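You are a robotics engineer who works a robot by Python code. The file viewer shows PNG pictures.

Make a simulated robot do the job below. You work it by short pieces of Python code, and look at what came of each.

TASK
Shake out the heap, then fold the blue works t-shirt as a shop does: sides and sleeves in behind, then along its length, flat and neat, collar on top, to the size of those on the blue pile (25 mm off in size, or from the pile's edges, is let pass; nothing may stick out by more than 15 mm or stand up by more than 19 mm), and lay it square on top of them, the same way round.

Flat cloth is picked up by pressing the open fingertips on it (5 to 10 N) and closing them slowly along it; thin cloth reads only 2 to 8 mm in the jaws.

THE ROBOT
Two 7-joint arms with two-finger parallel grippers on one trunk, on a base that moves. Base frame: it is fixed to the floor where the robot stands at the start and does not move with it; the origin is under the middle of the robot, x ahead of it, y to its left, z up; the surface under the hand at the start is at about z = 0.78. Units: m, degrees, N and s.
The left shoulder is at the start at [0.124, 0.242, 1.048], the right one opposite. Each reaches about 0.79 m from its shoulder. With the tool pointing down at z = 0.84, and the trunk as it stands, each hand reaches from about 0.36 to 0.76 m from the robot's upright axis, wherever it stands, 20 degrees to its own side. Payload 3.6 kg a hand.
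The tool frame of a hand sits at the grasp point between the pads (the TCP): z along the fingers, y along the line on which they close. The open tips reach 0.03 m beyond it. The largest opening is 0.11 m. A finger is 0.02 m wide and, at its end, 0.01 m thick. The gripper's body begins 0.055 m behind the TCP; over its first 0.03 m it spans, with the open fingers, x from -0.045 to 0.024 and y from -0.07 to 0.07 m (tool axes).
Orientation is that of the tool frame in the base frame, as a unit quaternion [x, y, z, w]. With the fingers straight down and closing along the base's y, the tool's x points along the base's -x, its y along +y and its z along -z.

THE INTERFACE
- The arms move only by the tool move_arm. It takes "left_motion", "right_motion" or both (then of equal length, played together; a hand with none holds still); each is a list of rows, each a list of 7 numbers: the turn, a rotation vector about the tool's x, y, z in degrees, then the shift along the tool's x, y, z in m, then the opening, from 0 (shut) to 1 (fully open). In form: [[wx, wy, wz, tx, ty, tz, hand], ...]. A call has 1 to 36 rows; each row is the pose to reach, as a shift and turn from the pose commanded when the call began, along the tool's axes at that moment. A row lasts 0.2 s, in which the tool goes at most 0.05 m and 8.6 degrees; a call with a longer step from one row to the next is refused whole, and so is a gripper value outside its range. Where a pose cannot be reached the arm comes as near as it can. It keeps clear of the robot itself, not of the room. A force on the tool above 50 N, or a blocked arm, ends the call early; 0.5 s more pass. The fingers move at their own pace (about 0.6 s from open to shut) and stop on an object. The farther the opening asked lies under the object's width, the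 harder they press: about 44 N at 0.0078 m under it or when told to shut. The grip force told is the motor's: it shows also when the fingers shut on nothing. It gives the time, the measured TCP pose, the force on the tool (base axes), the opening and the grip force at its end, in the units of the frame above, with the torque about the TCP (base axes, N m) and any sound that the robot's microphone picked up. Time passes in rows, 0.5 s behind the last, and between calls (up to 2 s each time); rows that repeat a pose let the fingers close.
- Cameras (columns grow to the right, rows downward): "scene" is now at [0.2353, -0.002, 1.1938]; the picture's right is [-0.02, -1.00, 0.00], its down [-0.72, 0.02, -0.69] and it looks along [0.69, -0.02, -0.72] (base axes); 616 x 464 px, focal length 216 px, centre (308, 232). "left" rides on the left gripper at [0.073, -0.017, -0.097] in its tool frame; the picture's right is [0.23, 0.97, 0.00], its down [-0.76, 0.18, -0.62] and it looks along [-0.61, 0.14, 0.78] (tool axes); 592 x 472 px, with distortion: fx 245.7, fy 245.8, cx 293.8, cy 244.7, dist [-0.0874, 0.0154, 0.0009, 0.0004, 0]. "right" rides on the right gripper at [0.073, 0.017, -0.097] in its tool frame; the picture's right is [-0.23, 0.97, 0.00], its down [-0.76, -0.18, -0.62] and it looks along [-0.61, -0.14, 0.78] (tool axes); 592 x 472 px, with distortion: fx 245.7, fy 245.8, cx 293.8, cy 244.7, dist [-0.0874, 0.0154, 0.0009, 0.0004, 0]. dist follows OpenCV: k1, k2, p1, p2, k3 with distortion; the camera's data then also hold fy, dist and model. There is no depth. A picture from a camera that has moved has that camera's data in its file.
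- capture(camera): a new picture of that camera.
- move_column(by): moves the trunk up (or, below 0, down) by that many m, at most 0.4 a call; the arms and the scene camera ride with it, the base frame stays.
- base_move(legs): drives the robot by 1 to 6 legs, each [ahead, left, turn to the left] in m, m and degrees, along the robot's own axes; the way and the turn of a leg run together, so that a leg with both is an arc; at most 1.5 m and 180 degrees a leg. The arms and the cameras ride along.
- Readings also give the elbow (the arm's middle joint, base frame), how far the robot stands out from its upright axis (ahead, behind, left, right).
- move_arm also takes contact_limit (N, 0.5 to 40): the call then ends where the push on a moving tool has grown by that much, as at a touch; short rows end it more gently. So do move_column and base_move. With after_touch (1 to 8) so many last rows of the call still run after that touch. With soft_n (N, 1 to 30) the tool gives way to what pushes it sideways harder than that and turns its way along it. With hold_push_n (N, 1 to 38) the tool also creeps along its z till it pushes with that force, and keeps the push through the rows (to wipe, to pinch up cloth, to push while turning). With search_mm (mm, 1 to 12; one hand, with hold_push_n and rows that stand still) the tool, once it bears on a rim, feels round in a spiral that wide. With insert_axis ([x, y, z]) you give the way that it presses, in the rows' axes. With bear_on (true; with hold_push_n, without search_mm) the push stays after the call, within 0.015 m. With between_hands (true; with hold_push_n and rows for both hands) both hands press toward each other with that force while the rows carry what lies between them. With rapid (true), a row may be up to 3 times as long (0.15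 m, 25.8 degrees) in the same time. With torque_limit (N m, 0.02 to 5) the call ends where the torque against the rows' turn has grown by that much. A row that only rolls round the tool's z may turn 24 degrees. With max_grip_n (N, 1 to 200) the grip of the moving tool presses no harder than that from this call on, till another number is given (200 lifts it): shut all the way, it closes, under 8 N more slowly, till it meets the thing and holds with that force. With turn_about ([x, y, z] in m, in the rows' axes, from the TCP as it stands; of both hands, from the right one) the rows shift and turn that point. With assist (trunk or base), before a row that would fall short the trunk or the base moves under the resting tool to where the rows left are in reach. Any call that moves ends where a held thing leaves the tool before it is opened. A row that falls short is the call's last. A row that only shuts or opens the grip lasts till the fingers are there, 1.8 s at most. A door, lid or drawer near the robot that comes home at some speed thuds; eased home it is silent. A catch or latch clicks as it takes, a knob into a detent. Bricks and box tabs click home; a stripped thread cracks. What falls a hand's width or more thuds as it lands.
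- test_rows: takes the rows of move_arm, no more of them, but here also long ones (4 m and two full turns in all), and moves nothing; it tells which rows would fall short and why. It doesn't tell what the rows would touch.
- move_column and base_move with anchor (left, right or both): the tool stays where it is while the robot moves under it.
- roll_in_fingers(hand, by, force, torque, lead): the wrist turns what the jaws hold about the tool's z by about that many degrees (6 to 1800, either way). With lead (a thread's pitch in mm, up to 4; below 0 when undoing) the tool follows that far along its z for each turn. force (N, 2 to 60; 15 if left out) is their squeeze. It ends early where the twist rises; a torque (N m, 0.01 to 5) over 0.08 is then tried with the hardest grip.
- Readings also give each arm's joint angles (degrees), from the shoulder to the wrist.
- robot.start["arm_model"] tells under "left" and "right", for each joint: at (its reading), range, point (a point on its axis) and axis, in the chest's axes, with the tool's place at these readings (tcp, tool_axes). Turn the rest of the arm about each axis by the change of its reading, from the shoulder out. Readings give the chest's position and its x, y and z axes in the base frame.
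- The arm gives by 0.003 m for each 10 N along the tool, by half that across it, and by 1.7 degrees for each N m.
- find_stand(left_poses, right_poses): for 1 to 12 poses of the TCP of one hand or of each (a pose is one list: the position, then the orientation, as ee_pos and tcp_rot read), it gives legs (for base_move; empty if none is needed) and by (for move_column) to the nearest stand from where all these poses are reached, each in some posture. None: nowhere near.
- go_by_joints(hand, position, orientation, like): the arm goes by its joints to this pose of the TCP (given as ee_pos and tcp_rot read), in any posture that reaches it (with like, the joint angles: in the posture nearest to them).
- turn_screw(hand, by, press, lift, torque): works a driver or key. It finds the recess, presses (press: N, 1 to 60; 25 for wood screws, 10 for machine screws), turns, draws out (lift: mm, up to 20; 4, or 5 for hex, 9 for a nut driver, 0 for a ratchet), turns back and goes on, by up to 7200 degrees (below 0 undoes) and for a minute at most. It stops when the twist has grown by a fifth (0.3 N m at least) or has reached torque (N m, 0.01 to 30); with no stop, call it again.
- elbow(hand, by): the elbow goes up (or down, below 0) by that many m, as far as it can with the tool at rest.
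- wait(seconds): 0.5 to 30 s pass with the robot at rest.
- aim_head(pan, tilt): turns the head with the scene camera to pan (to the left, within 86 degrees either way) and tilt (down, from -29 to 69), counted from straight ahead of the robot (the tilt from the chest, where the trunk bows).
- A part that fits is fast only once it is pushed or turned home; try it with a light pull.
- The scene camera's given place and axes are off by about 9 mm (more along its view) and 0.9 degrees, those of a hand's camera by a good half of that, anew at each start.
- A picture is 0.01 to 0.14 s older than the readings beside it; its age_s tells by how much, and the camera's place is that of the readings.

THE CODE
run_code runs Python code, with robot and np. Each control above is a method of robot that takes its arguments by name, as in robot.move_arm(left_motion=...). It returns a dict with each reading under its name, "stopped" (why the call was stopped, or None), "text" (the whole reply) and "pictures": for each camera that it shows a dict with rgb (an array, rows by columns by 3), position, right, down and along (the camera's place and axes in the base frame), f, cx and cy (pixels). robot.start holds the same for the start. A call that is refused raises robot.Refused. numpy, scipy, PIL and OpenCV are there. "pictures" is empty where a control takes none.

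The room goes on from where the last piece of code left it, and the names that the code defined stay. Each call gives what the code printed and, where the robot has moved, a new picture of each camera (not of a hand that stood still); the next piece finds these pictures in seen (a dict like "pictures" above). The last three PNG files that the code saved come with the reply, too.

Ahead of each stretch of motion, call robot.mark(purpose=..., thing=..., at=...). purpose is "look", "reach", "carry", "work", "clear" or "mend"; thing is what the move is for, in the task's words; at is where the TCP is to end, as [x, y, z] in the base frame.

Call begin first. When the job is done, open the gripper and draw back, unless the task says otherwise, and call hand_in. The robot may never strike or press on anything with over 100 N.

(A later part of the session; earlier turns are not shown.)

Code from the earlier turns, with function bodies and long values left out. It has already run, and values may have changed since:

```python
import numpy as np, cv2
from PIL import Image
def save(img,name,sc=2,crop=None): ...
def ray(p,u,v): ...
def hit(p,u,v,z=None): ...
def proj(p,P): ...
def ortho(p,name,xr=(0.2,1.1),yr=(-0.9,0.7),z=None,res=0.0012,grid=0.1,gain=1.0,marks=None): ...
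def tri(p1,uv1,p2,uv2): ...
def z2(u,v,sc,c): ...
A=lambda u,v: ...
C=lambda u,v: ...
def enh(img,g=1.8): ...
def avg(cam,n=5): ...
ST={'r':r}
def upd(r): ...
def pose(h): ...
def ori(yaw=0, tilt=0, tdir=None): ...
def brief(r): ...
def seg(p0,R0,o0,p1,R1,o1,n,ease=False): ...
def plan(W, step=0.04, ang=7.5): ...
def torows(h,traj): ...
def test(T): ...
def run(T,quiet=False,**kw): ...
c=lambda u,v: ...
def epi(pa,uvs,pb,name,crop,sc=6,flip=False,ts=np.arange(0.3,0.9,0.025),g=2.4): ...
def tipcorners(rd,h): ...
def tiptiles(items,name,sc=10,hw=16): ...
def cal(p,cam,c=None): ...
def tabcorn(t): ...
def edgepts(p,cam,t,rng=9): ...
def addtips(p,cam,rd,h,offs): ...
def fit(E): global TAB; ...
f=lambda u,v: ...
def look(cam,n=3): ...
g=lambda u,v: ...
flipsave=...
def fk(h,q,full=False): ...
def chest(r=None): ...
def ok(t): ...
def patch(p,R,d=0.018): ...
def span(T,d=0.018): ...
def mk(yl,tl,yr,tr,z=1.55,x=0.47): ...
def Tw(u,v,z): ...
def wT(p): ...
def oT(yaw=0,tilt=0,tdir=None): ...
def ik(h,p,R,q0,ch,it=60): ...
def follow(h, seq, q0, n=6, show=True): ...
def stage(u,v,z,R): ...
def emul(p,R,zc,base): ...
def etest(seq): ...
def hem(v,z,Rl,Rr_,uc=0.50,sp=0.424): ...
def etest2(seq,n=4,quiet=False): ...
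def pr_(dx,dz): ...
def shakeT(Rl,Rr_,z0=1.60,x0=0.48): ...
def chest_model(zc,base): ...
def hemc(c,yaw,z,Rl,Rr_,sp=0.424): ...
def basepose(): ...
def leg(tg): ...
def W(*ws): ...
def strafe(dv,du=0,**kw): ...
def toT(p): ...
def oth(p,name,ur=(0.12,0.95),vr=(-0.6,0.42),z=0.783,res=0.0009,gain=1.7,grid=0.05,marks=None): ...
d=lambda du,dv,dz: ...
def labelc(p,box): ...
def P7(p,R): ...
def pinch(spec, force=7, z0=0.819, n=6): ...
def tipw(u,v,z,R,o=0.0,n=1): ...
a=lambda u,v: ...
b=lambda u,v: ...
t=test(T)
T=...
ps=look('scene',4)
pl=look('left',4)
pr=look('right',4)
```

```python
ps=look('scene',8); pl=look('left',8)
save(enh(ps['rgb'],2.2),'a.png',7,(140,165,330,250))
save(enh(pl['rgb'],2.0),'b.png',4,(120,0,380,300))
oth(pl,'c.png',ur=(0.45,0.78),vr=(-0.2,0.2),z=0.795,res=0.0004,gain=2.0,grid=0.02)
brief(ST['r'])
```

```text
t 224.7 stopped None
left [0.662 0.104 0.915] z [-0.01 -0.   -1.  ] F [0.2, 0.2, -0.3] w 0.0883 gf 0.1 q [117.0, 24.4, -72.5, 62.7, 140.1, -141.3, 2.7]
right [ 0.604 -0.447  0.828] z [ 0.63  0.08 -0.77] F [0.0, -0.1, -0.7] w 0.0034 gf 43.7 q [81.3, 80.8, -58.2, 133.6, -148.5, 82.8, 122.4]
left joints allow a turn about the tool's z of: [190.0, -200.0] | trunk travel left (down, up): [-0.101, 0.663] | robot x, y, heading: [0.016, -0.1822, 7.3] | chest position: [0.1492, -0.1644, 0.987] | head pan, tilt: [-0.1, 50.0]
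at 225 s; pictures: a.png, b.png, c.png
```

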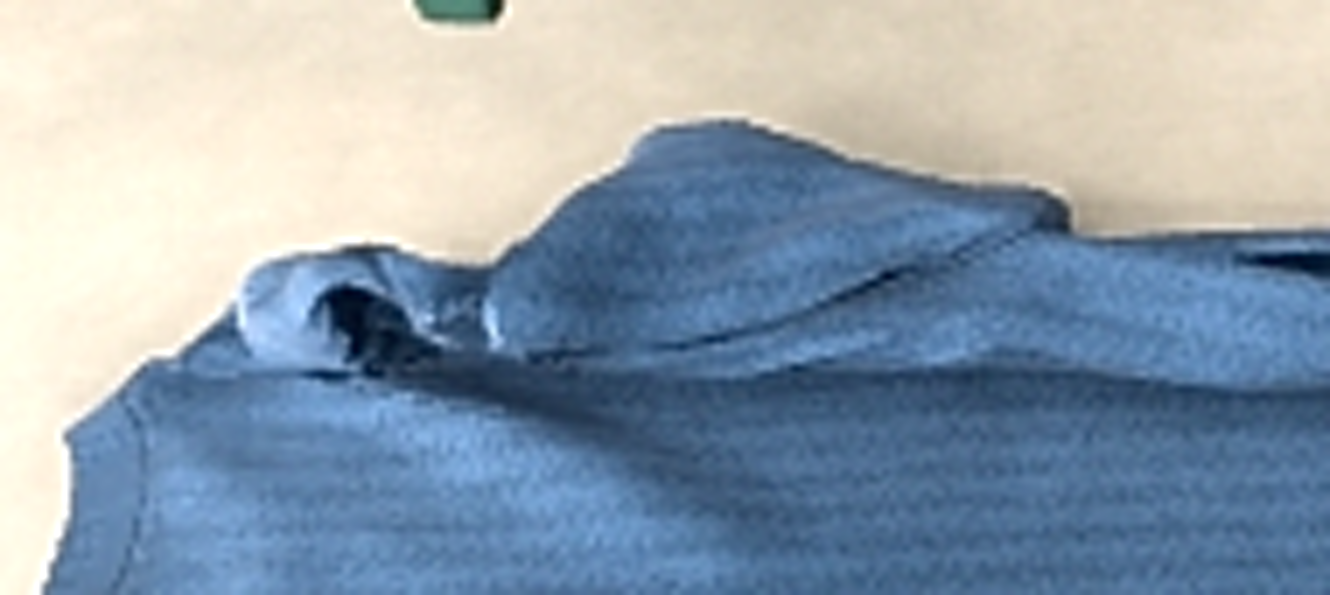

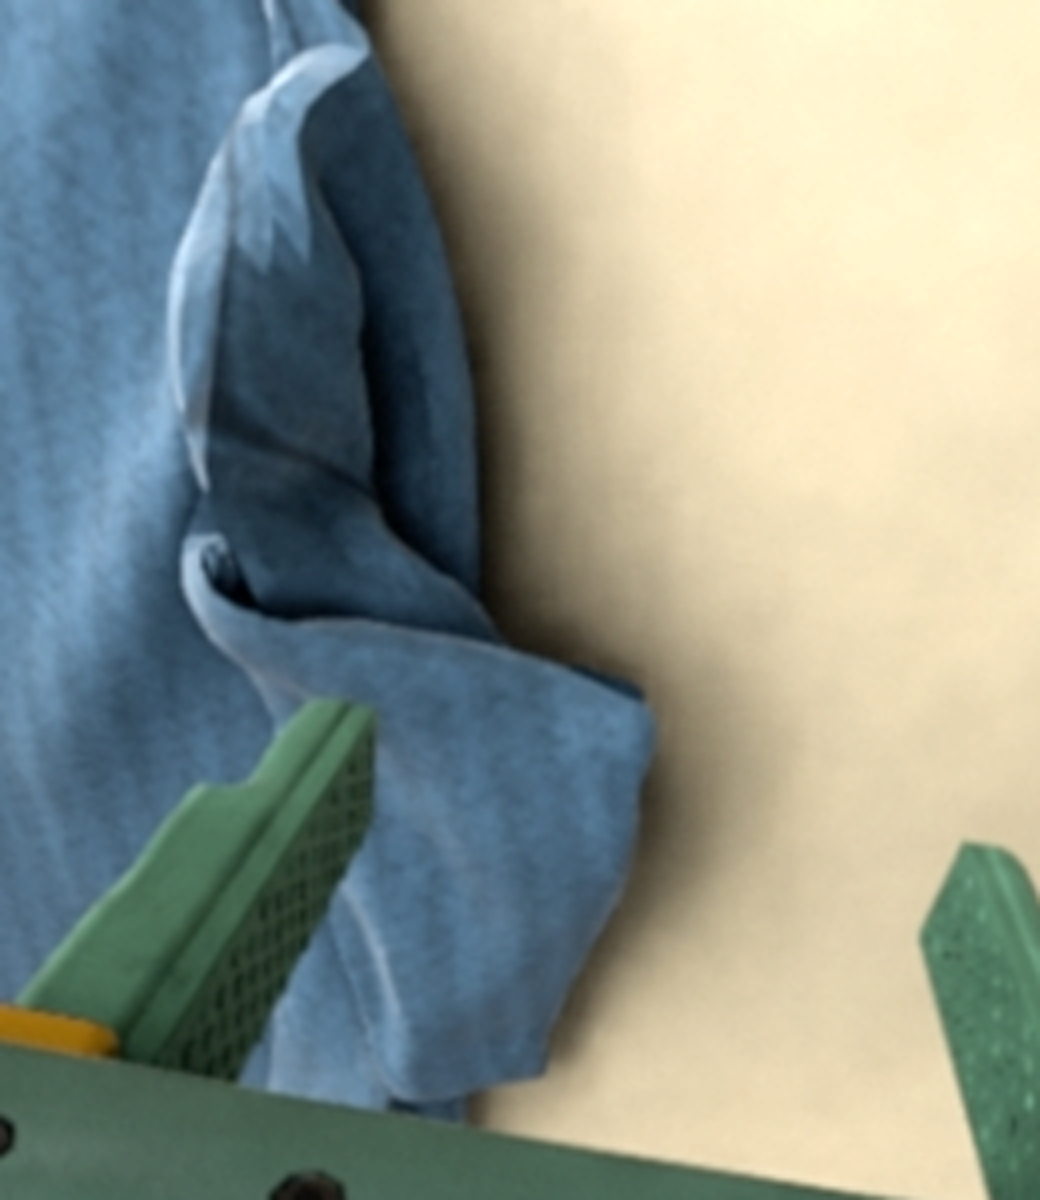

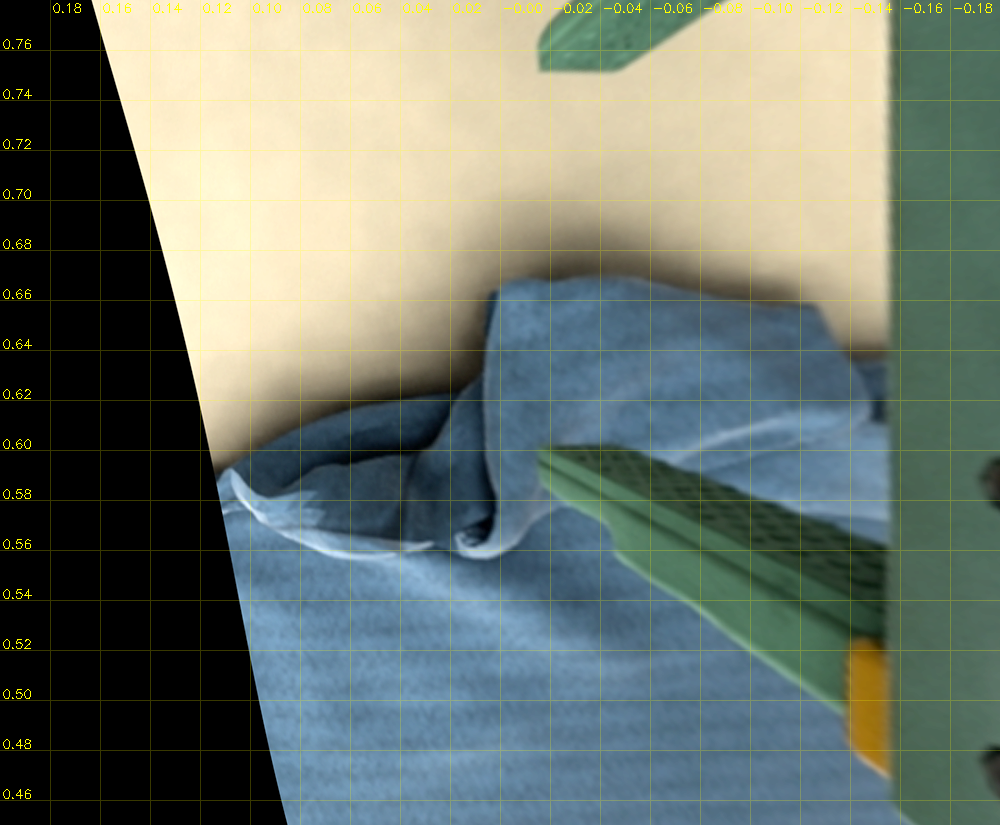

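```python
oth(ps,'a.png',ur=(0.14,0.75),vr=(-0.62,0.25),z=0.785,res=0.0007,gain=2.2,grid=0.05)
print(wT(pose('left')[0]),wT(pose('right')[0]))
print(ps['position'],wT(np.array(ps['position'])))
```

```text
[0.67014826 0.02019963 0.9153    ] [ 0.54311769 -0.51906976  0.8283    ]
[ 0.28451655 -0.13815611  1.11969465] [ 0.26507015 -0.17255316  1.11969465]
at 225 s; pictures: a.png
```

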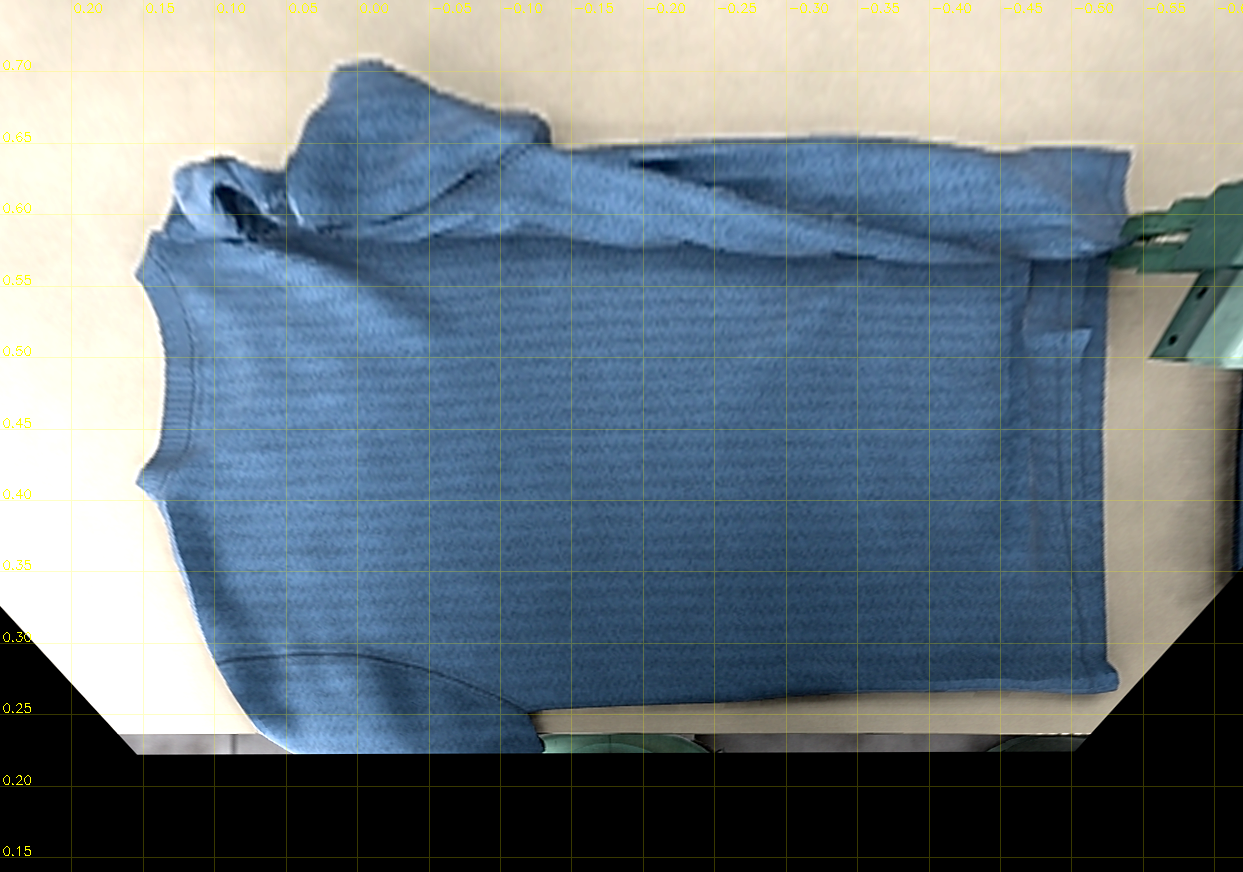

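```python
robot.mark(purpose='reach',thing='far sleeve of the t-shirt',at=list(Tw(0.641,-0.004,0.815)))
r=pinch({'left':(0.664,-0.004,-90,0.05,(-0.0235,0))},force=6)
ps=look('scene',4); pl=look('left',4)
save(enh(ps['rgb'],2.2),'a.png',6,(130,140,340,260))
save(enh(pl['rgb'],2.0),'b.png',3,(120,0,440,320))
```

```text
every row is in reach
t 226.6 stopped None
left [0.66  0.08  0.818] z [ 0.    0.01 -1.  ] F [0.2, -0.2, 1.3] w 0.0503 gf 0.1 q [102.9, 24.2, -67.3, 70.3, 123.3, -132.2, 1.1]
right [ 0.603 -0.448  0.828] z [ 0.63  0.08 -0.77] F [0.1, 0.5, -0.5] w 0.0034 gf 43.8 q [81.3, 80.9, -58.1, 133.7, -148.5, 82.8, 122.4]
left joints allow a turn about the tool's z of: [190.0, -210.0] | trunk travel left (down, up): [-0.101, 0.663] | robot x, y, heading: [0.016, -0.1822, 7.3] | chest position: [0.1493, -0.1648, 0.987] | head pan, tilt: [-0.1, 50.0]
t 229.4 stopped None
left [0.636 0.076 0.817] z [ 0.01  0.   -1.  ] F [2.1, 0.3, 5.9] w 0.0036 gf 41.6 q [102.3, 28.2, -68.6, 79.4, 125.5, -131.5, 5.7]
right [ 0.603 -0.448  0.828] z [ 0.63  0.08 -0.77] F [0.2, 0.1, -0.7] w 0.0034 gf 44.9 q [81.3, 80.9, -58.1, 133.7, -148.5, 82.8, 122.4]
left joints allow a turn about the tool's z of: [190.0, -210.0] | trunk travel left (down, up): [-0.101, 0.663] | robot x, y, heading: [0.016, -0.1822, 7.3] | chest position: [0.1491, -0.165, 0.9871] | head pan, tilt: [-0.1, 50.0]
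at 230 s; pictures: scene, left, a.png, b.png
```

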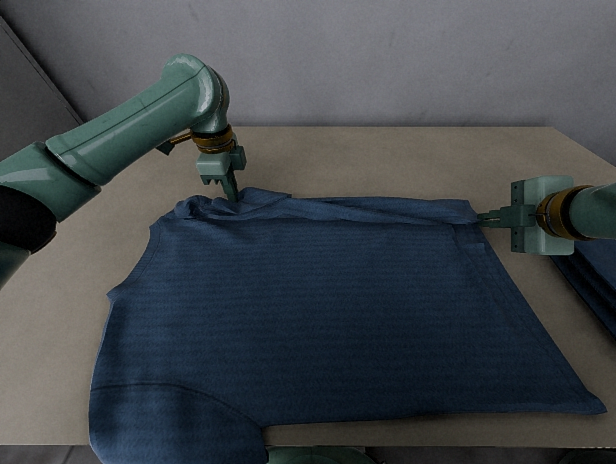

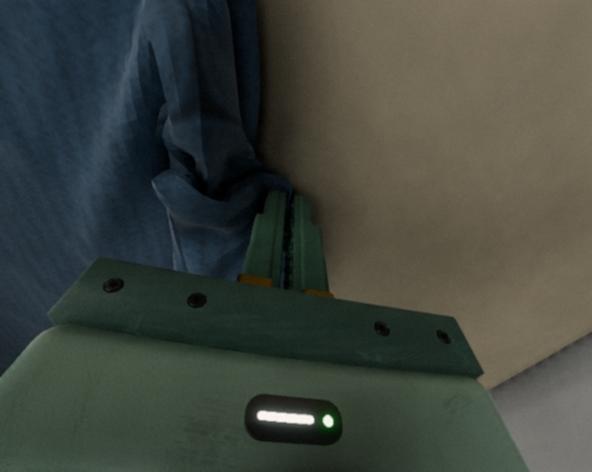

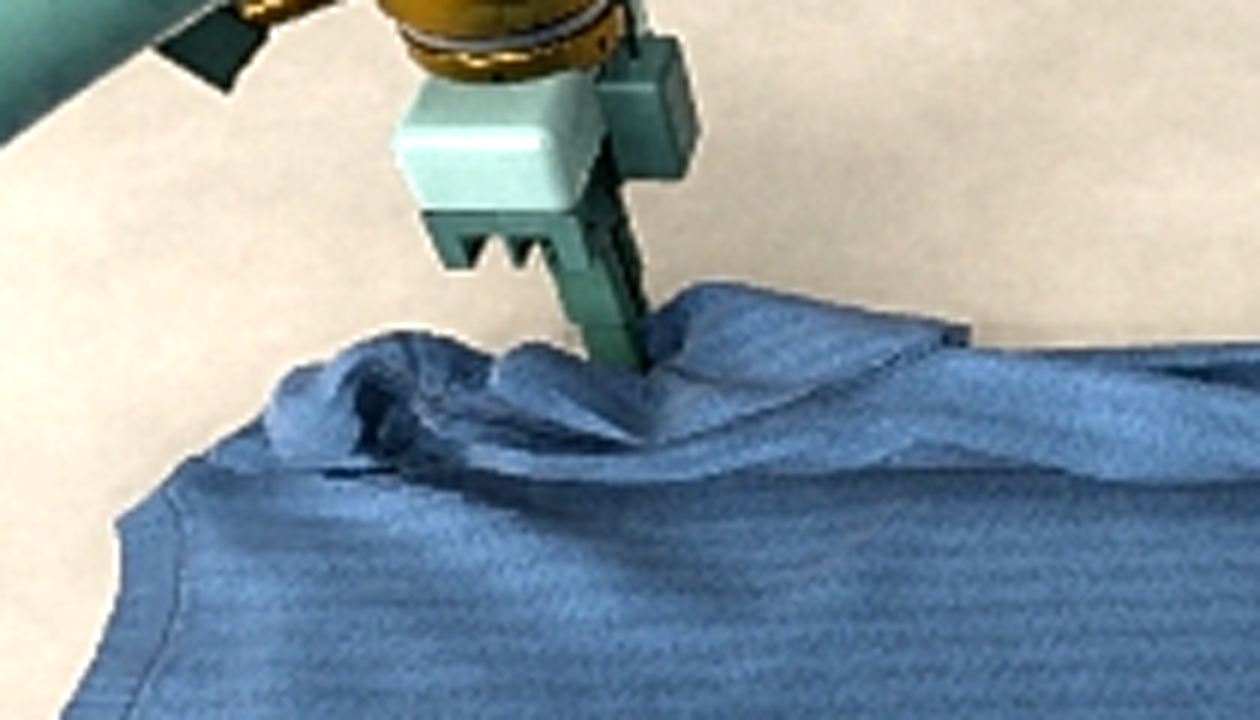

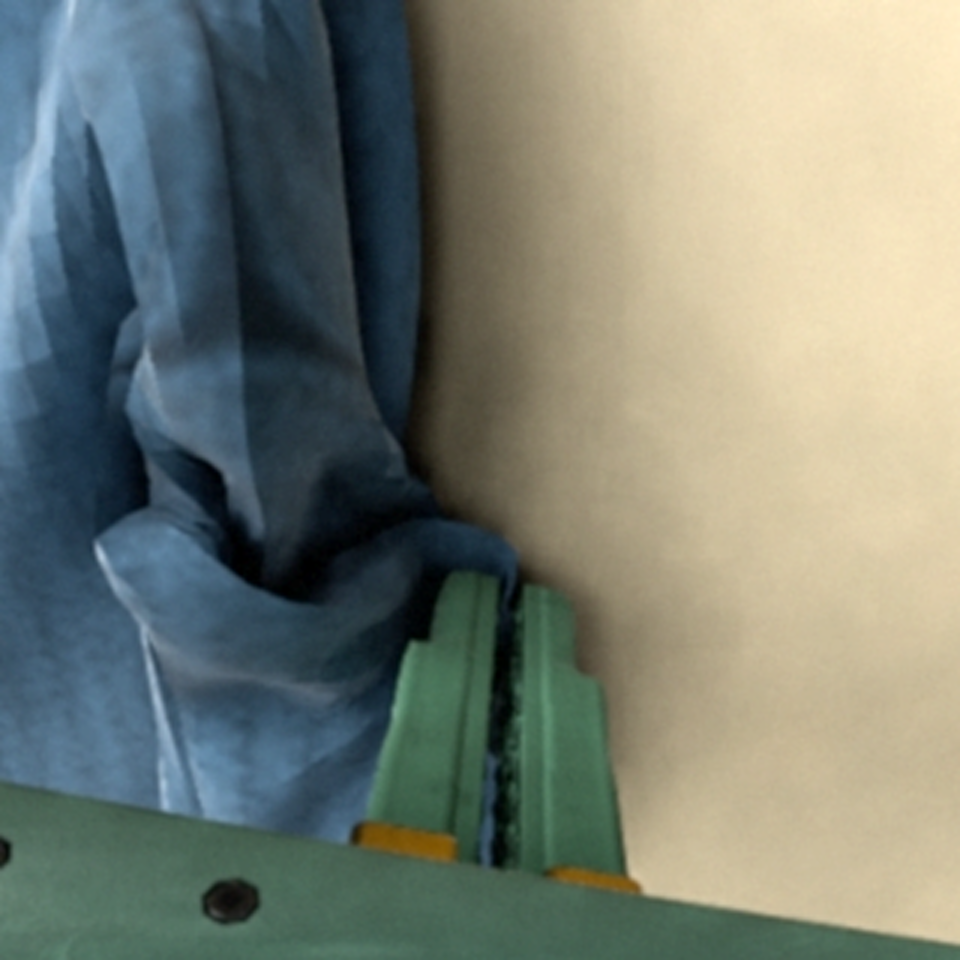

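```python
robot.mark(purpose='work',thing='far sleeve of the t-shirt',at=list(Tw(0.50,0.015,0.89)))
T=plan({'left':[tipw(0.625,0.0,0.84,oT(-90,5,0),0,2),tipw(0.585,0.008,0.88,oT(-90,15,0),0,2),tipw(0.535,0.015,0.885,oT(-90,25,0),0,3)]},step=0.03)
t=test(T)
if ok(t): r=run(T)
ps=look('scene',4); pl=look('left',4)
save(enh(ps['rgb'],2.2),'a.png',6,(110,120,340,280))
save(enh(pl['rgb'],2.0),'b.png',3,(120,0,520,320))
```

```text
every row is in reach
t 231.7 stopped None
left [0.516 0.08  0.91 ] z [ 0.42  0.05 -0.91] F [0.6, -0.1, -0.3] w 0.0036 gf 40.7 q [111.7, 49.2, -67.2, 127.8, 124.4, -127.6, 29.3]
right [ 0.604 -0.448  0.828] z [ 0.63  0.08 -0.77] F [-0.3, 0.2, -0.6] w 0.0034 gf 43.6 q [81.3, 80.9, -58.1, 133.7, -148.4, 82.9, 122.4]
left joints allow a turn about the tool's z of: [220.0, -150.0] | trunk travel left (down, up): [-0.101, 0.663] | robot x, y, heading: [0.016, -0.1822, 7.3] | chest position: [0.1498, -0.1647, 0.9866] | head pan, tilt: [-0.1, 50.0]
at 232 s; pictures: scene, left, a.png, b.png
```

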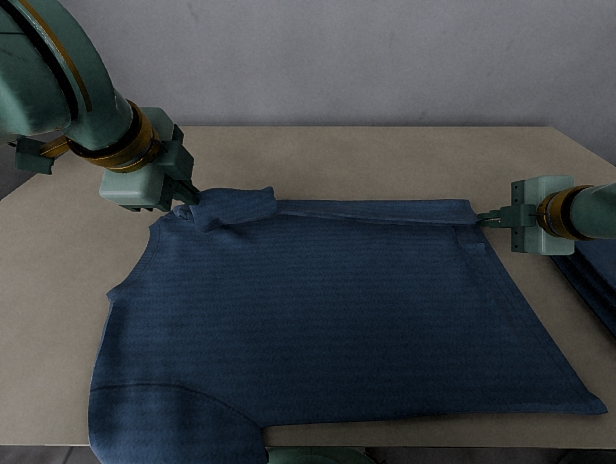

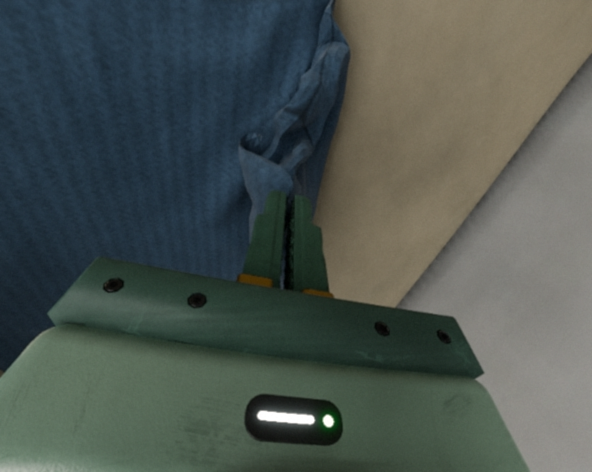

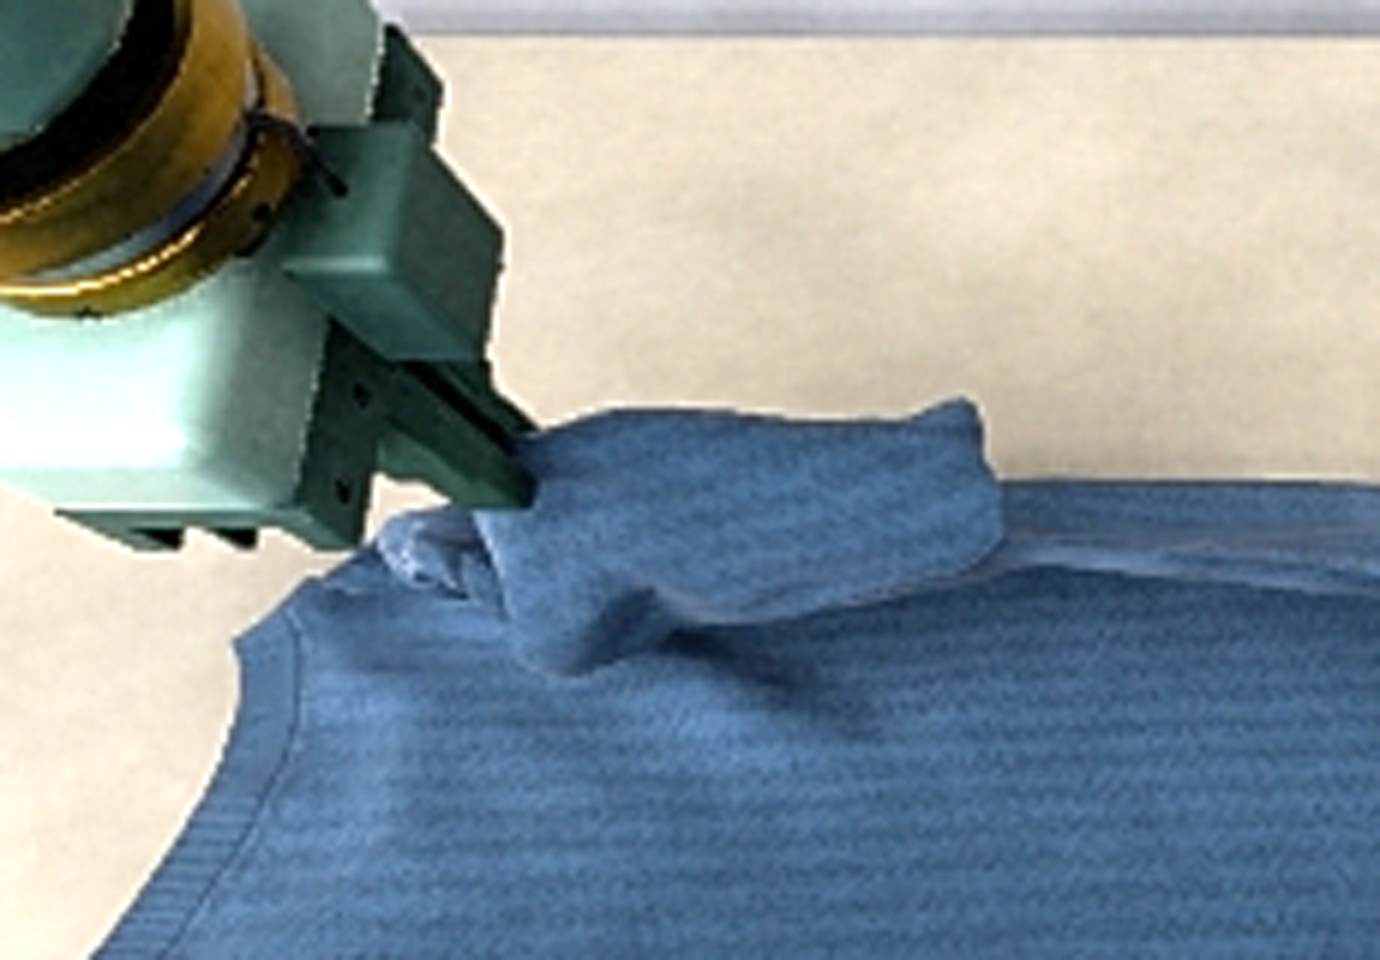

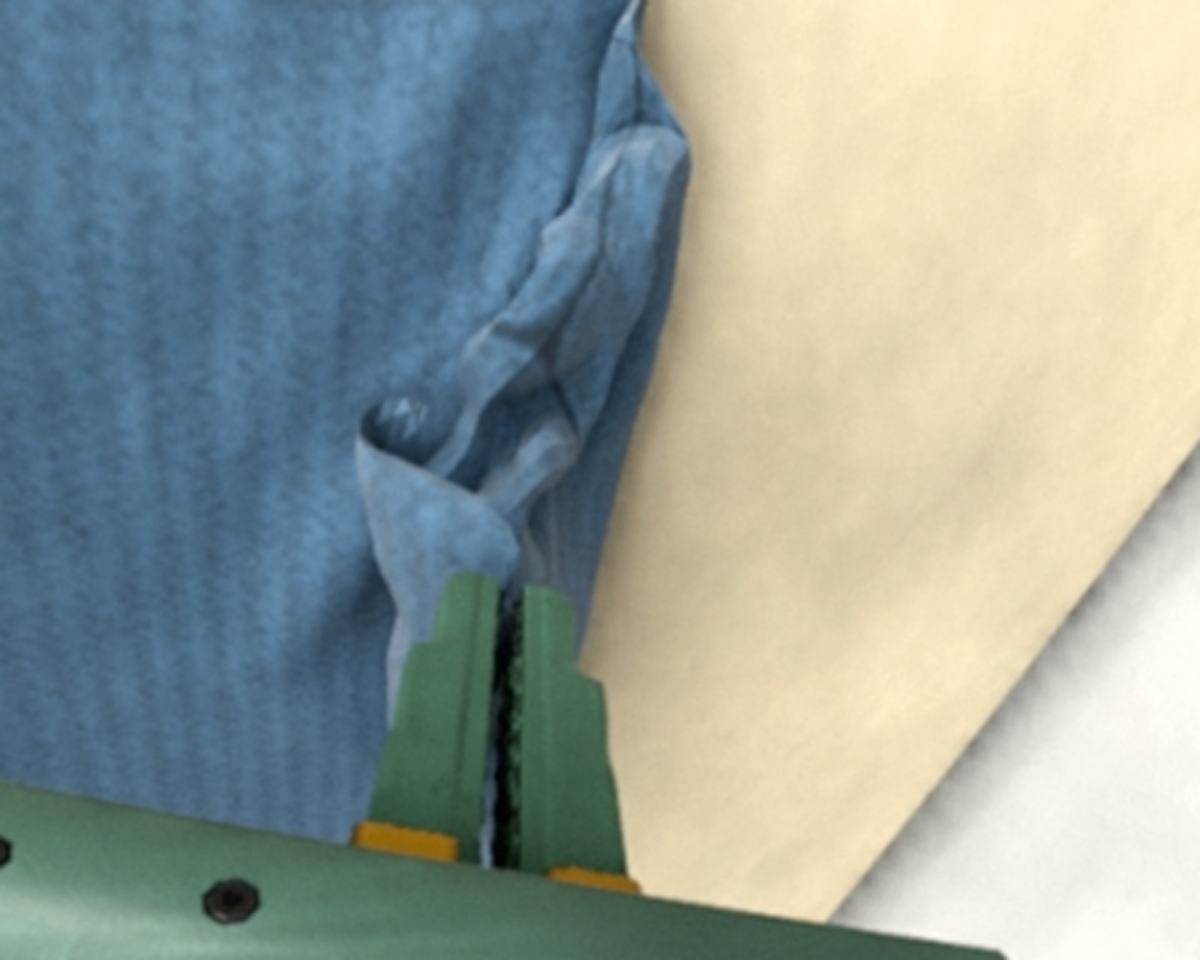

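```python
robot.mark(purpose='mend',thing='far side and sleeve of the t-shirt',at=list(Tw(0.72,0.025,0.925)))
W_={'left':[tipw(0.60,0.018,0.915,oT(-90,15,0),0,2),tipw(0.665,0.022,0.92,oT(-90,5,0),0,2),tipw(0.72,0.025,0.895,oT(-90,0,0),0,3)],
    'right':[tipw(0.60,-0.517,0.84,oT(-270,28,0),0,2),tipw(0.645,-0.514,0.85,oT(-270,14,0),0,2),tipw(0.685,-0.512,0.838,oT(-270,4,0),0,3)]}
T=plan(W_,step=0.03)
print(span(T,0.03).round(3))
t=test(T)
if ok(t): r=run(T)
ps=look('scene',4); pl=look('left',4)
save(enh(ps['rgb'],2.2),'a.png',6,(110,100,340,260))
save(enh(pl['rgb'],2.0),'b.png',3,(60,0,460,320))
```

```text
[0.541 0.54  0.54  0.54  0.541 0.541 0.541 0.541 0.541]
every row is in reach
t 234.4 stopped None
left [0.712 0.114 0.926] z [ 0. -0. -1.] F [0.3, -0.1, 0.2] w 0.0035 gf 40.9 q [118.9, 11.0, -64.6, 33.7, 126.1, -141.6, -14.6]
right [ 0.741 -0.422  0.869] z [ 0.08  0.01 -1.  ] F [-0.1, 0.5, -0.5] w 0.0034 gf 43.6 q [113.2, 40.9, -75.3, 66.9, -141.4, 124.8, 71.2]
left joints allow a turn about the tool's z of: [160.0, -200.0] | right joints allow a turn about the tool's z of: [110.0, -250.0] | trunk travel left (down, up): [-0.101, 0.663] | robot x, y, heading: [0.016, -0.1822, 7.3] | chest position: [0.1498, -0.1648, 0.9863] | head pan, tilt: [-0.1, 50.0]
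at 235 s; pictures: scene, right, left, a.png, b.png
```

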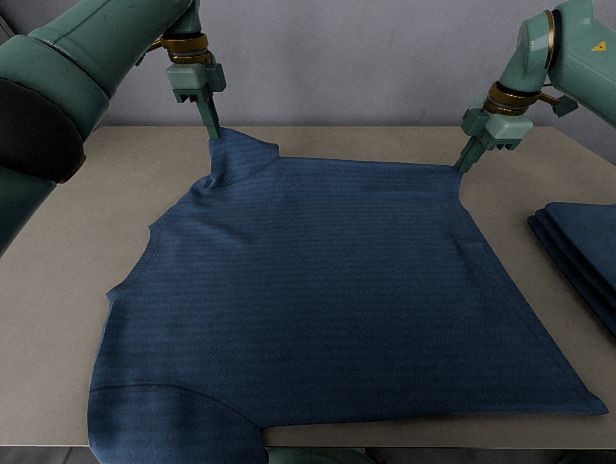

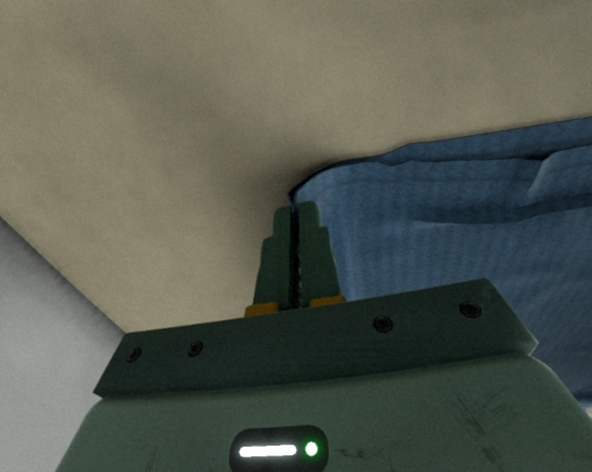

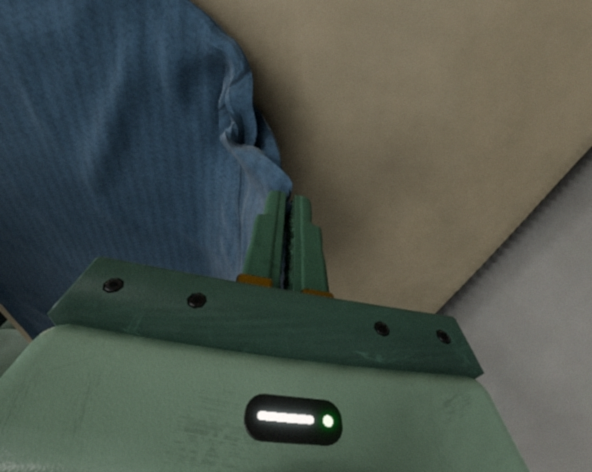

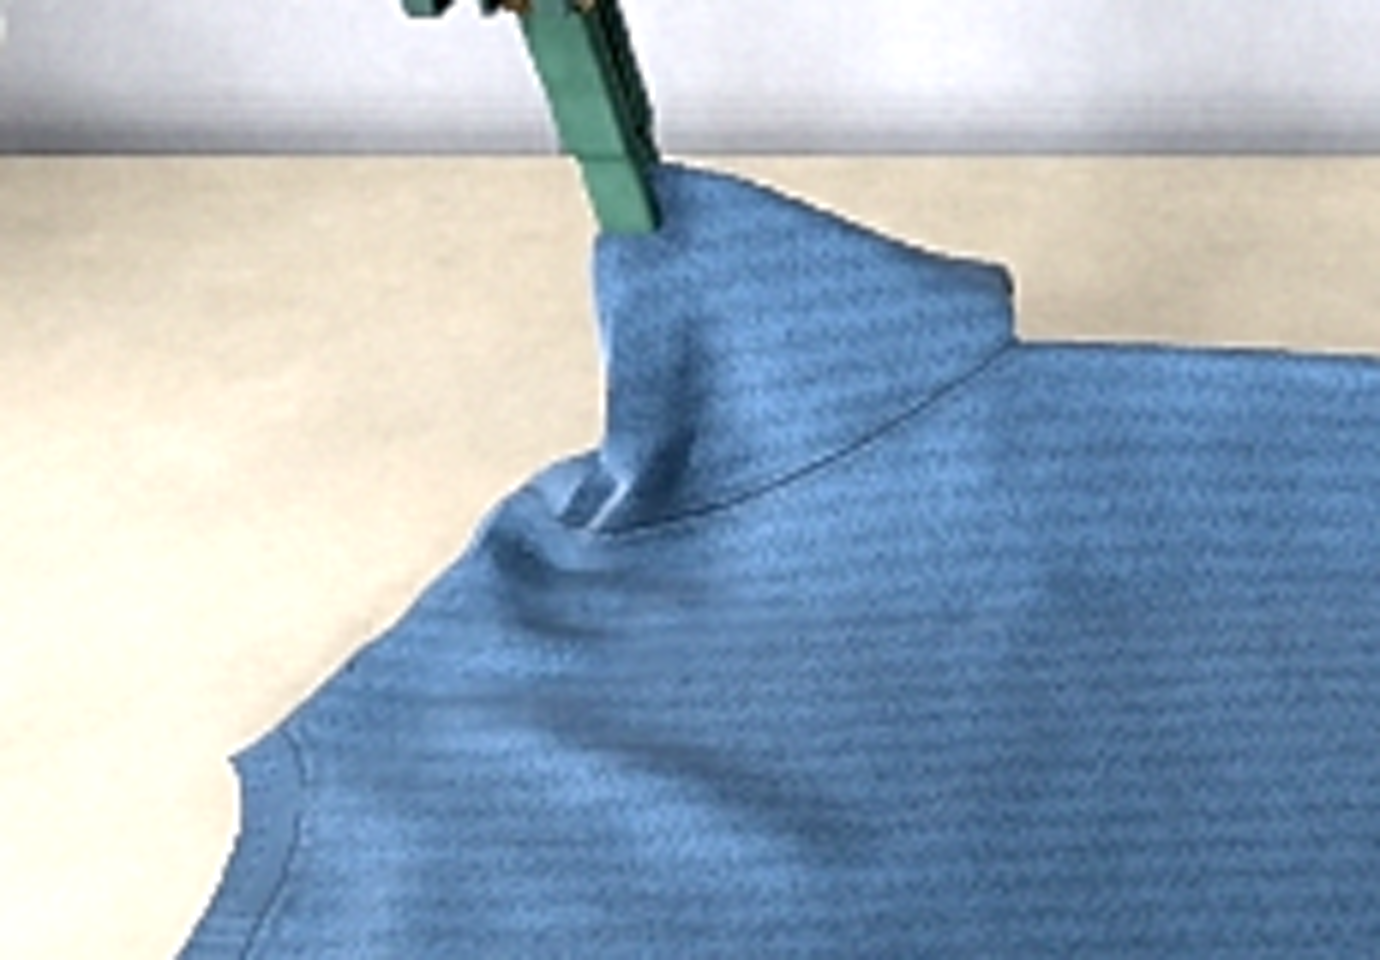

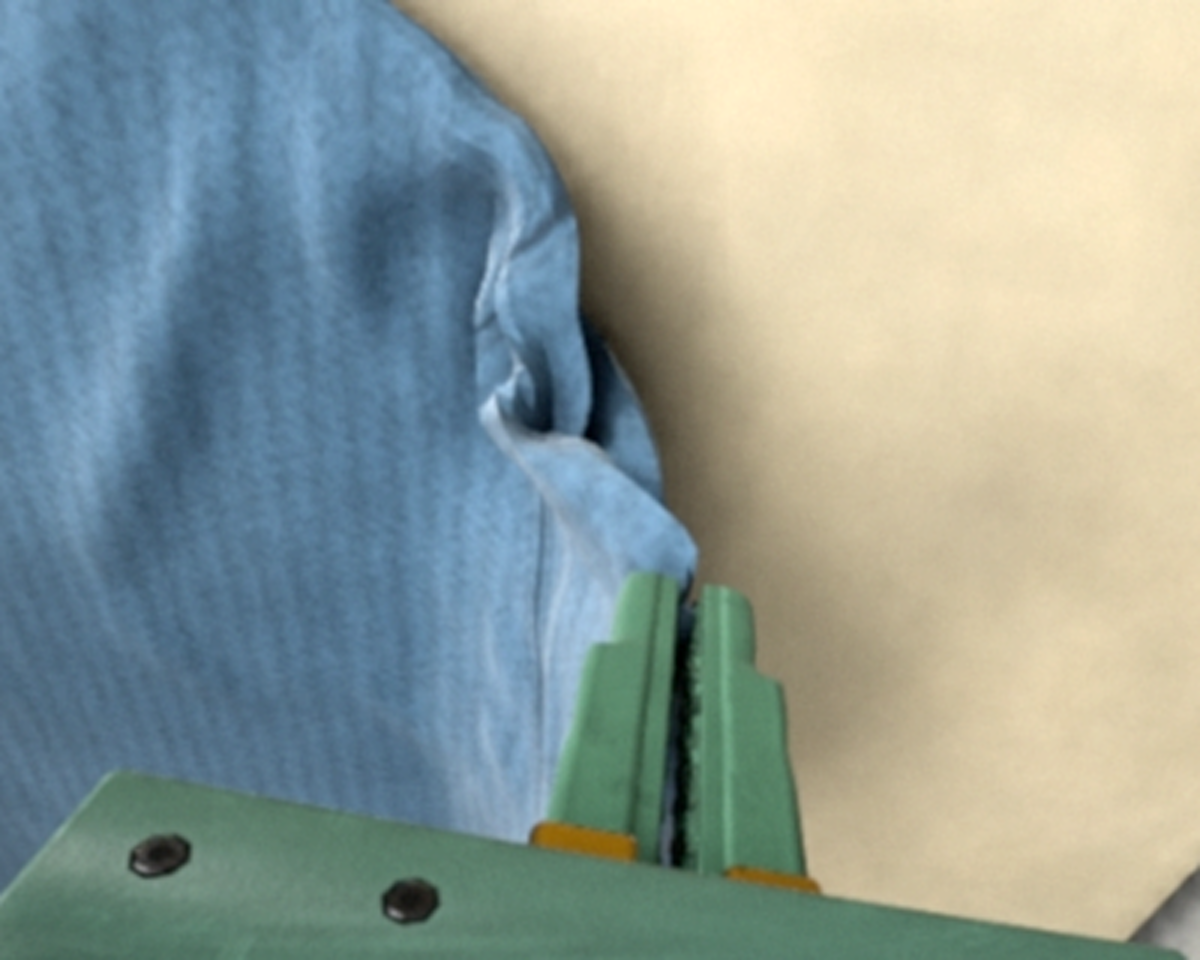

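```python
ps=look('scene',8); pl=look('left',8)
save(enh(ps['rgb'],2.2),'a.png',12,(175,115,290,210))
save(enh(pl['rgb'],2.2),'b.png',8,(180,30,320,210))
# view in the flap's plane
def planeview(p,o,a,b,ar,br,name,res=0.0004,gain=2.2,grid=0.02):
    A=np.arange(ar[1],ar[0],-res);B=np.arange(br[1],br[0],-res)
    P=o+A[:,None,None]*a+B[None,:,None]*b
    uv=proj(p,P.reshape(-1,3)).reshape(len(A),len(B),2).astype(np.float32)
    im=cv2.remap(enh(p['rgb'],gain),uv[...,0],uv[...,1],cv2.INTER_CUBIC)
    for x in np.arange(np.ceil(ar[0]/grid)*grid,ar[1],grid):
        y=int((ar[1]-x)/res);cv2.line(im,(0,y),(30,y),(255,255,0),1);cv2.putText(im,'%.2f'%x,(32,y+4),0,0.4,(255,0,0),1)
    for x in np.arange(np.ceil(br[0]/grid)*grid,br[1],grid):
        y=int((br[1]-x)/res);cv2.line(im,(y,0),(y,20),(255,255,0),1);cv2.putText(im,'%.2f'%x,(y-15,32),0,0.4,(255,0,0),1)
    Image.fromarray(im).save(name)
a=Tw(0.72,0,0.895)-Tw(0.635,0,0.785);a/=np.linalg.norm(a)
planeview(ps,Tw(0.635,0,0.785),a,Tw(0,1,0),(-0.04,0.2),(-0.25,0.18),'c.png')
```

```text
at 235 s; pictures: a.png, b.png, c.png
```

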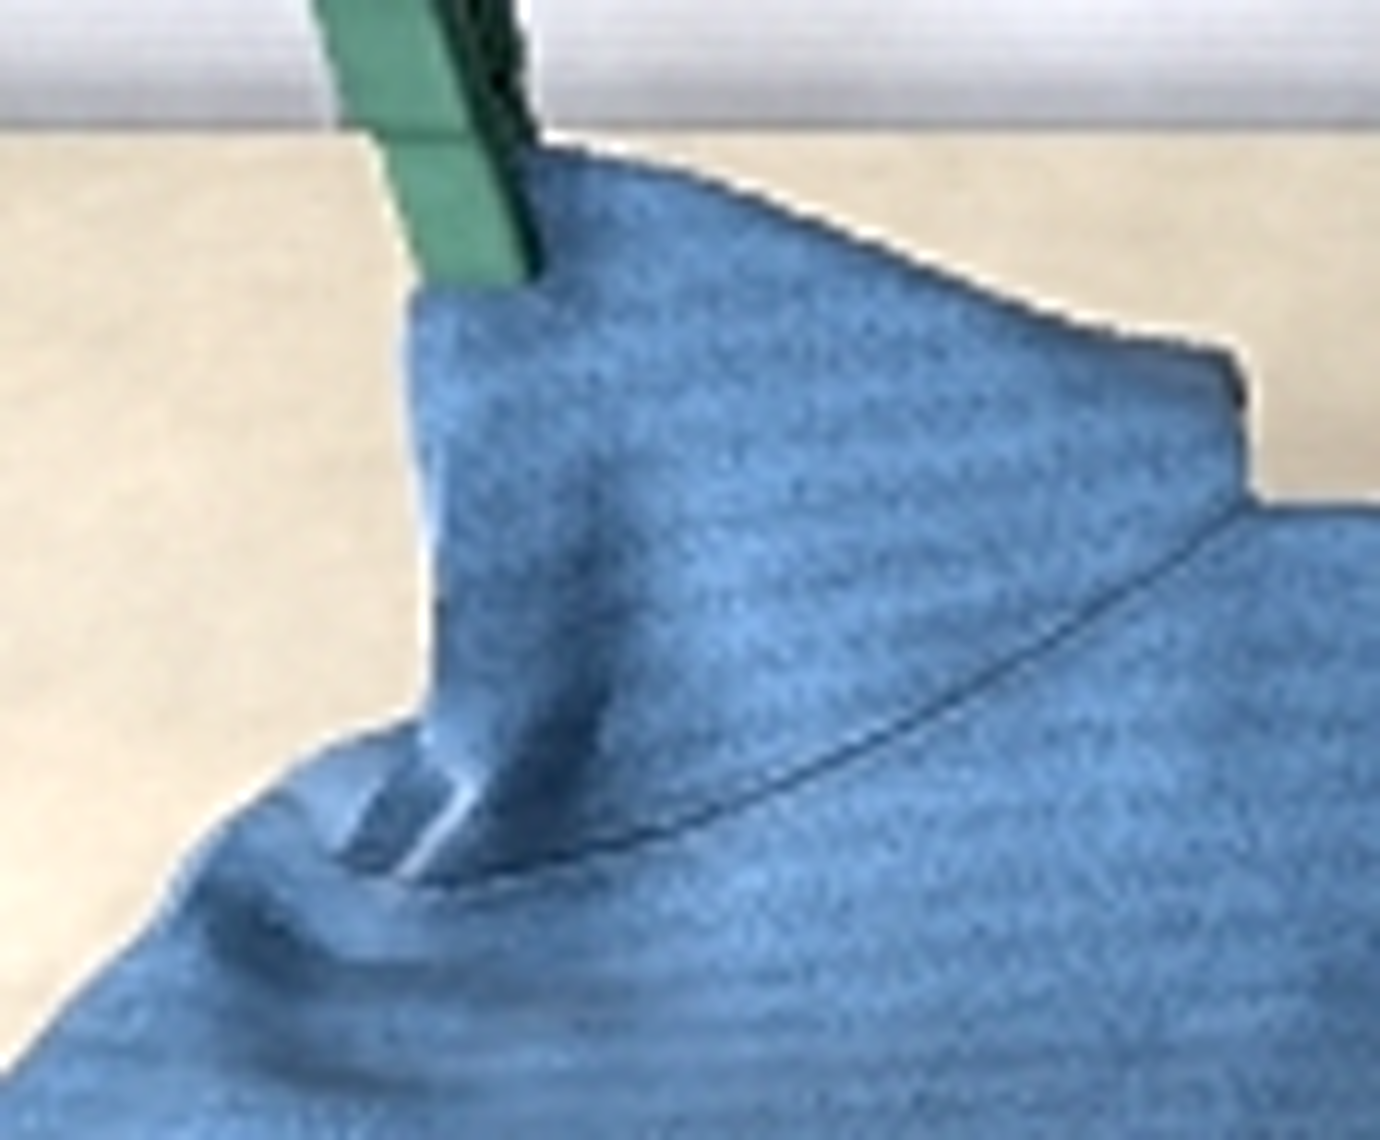

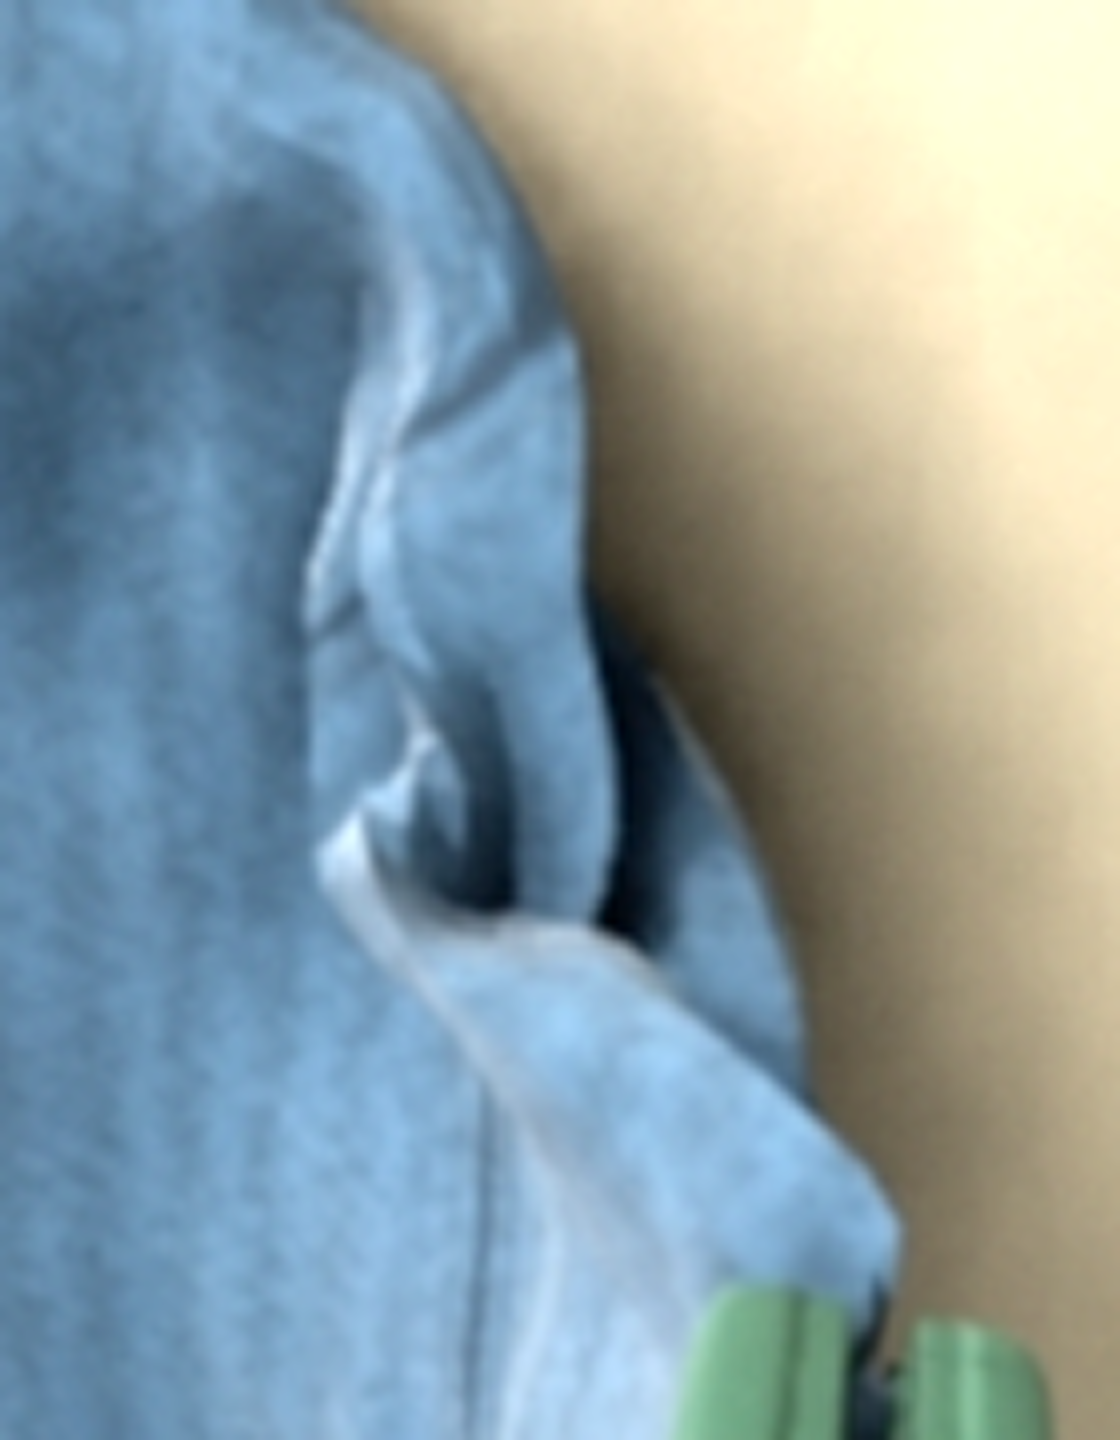

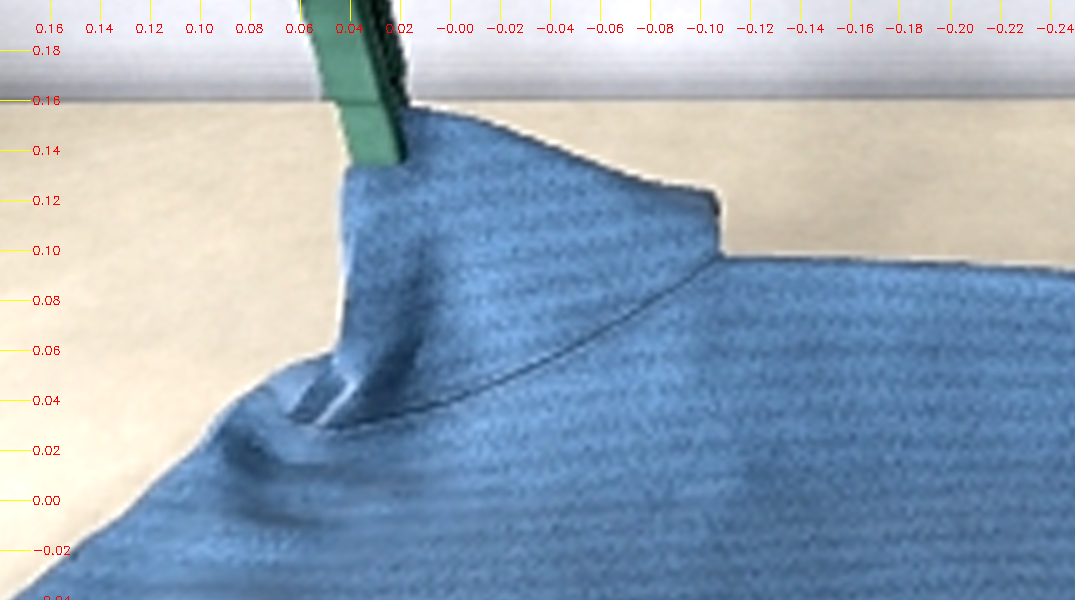

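```python
W_={'left':[tipw(0.735,-0.003,0.92,oT(-90,8,0),0,4)],
    'right':[tipw(0.685,-0.524,0.838,oT(-270,4,0),0,4)]}
T=plan(W_,step=0.03)
print(span(T,0.03).round(3))
t=test(T)
if ok(t): r=run(T)
ps=look('scene',6); pl=look('left',6)
save(enh(ps['rgb'],2.2),'a.png',8,(140,100,310,240))
save(enh(pl['rgb'],2.2),'b.png',5,(140,0,360,220))
```

```text
[0.537 0.535 0.532 0.53 ]
every row is in reach
t 236.4 stopped None
left [0.726 0.089 0.949] z [ 0.14  0.02 -0.99] F [0.3, 0.4, -0.3] w 0.0035 gf 41.5 q [119.8, 10.7, -63.8, 39.6, 118.9, -134.3, -14.3]
right [ 0.743 -0.435  0.868] z [ 0.06  0.02 -1.  ] F [0.0, 0.6, -0.1] w 0.0034 gf 44.2 q [113.4, 41.6, -75.7, 64.9, -140.8, 125.0, 69.2]
left joints allow a turn about the tool's z of: [160.0, -200.0] | right joints allow a turn about the tool's z of: [110.0, -250.0] | trunk travel left (down, up): [-0.101, 0.663] | robot x, y, heading: [0.016, -0.1822, 7.3] | chest position: [0.1499, -0.1647, 0.9863] | head pan, tilt: [-0.1, 50.0]
at 236 s; pictures: scene, right, left, a.png, b.png
```

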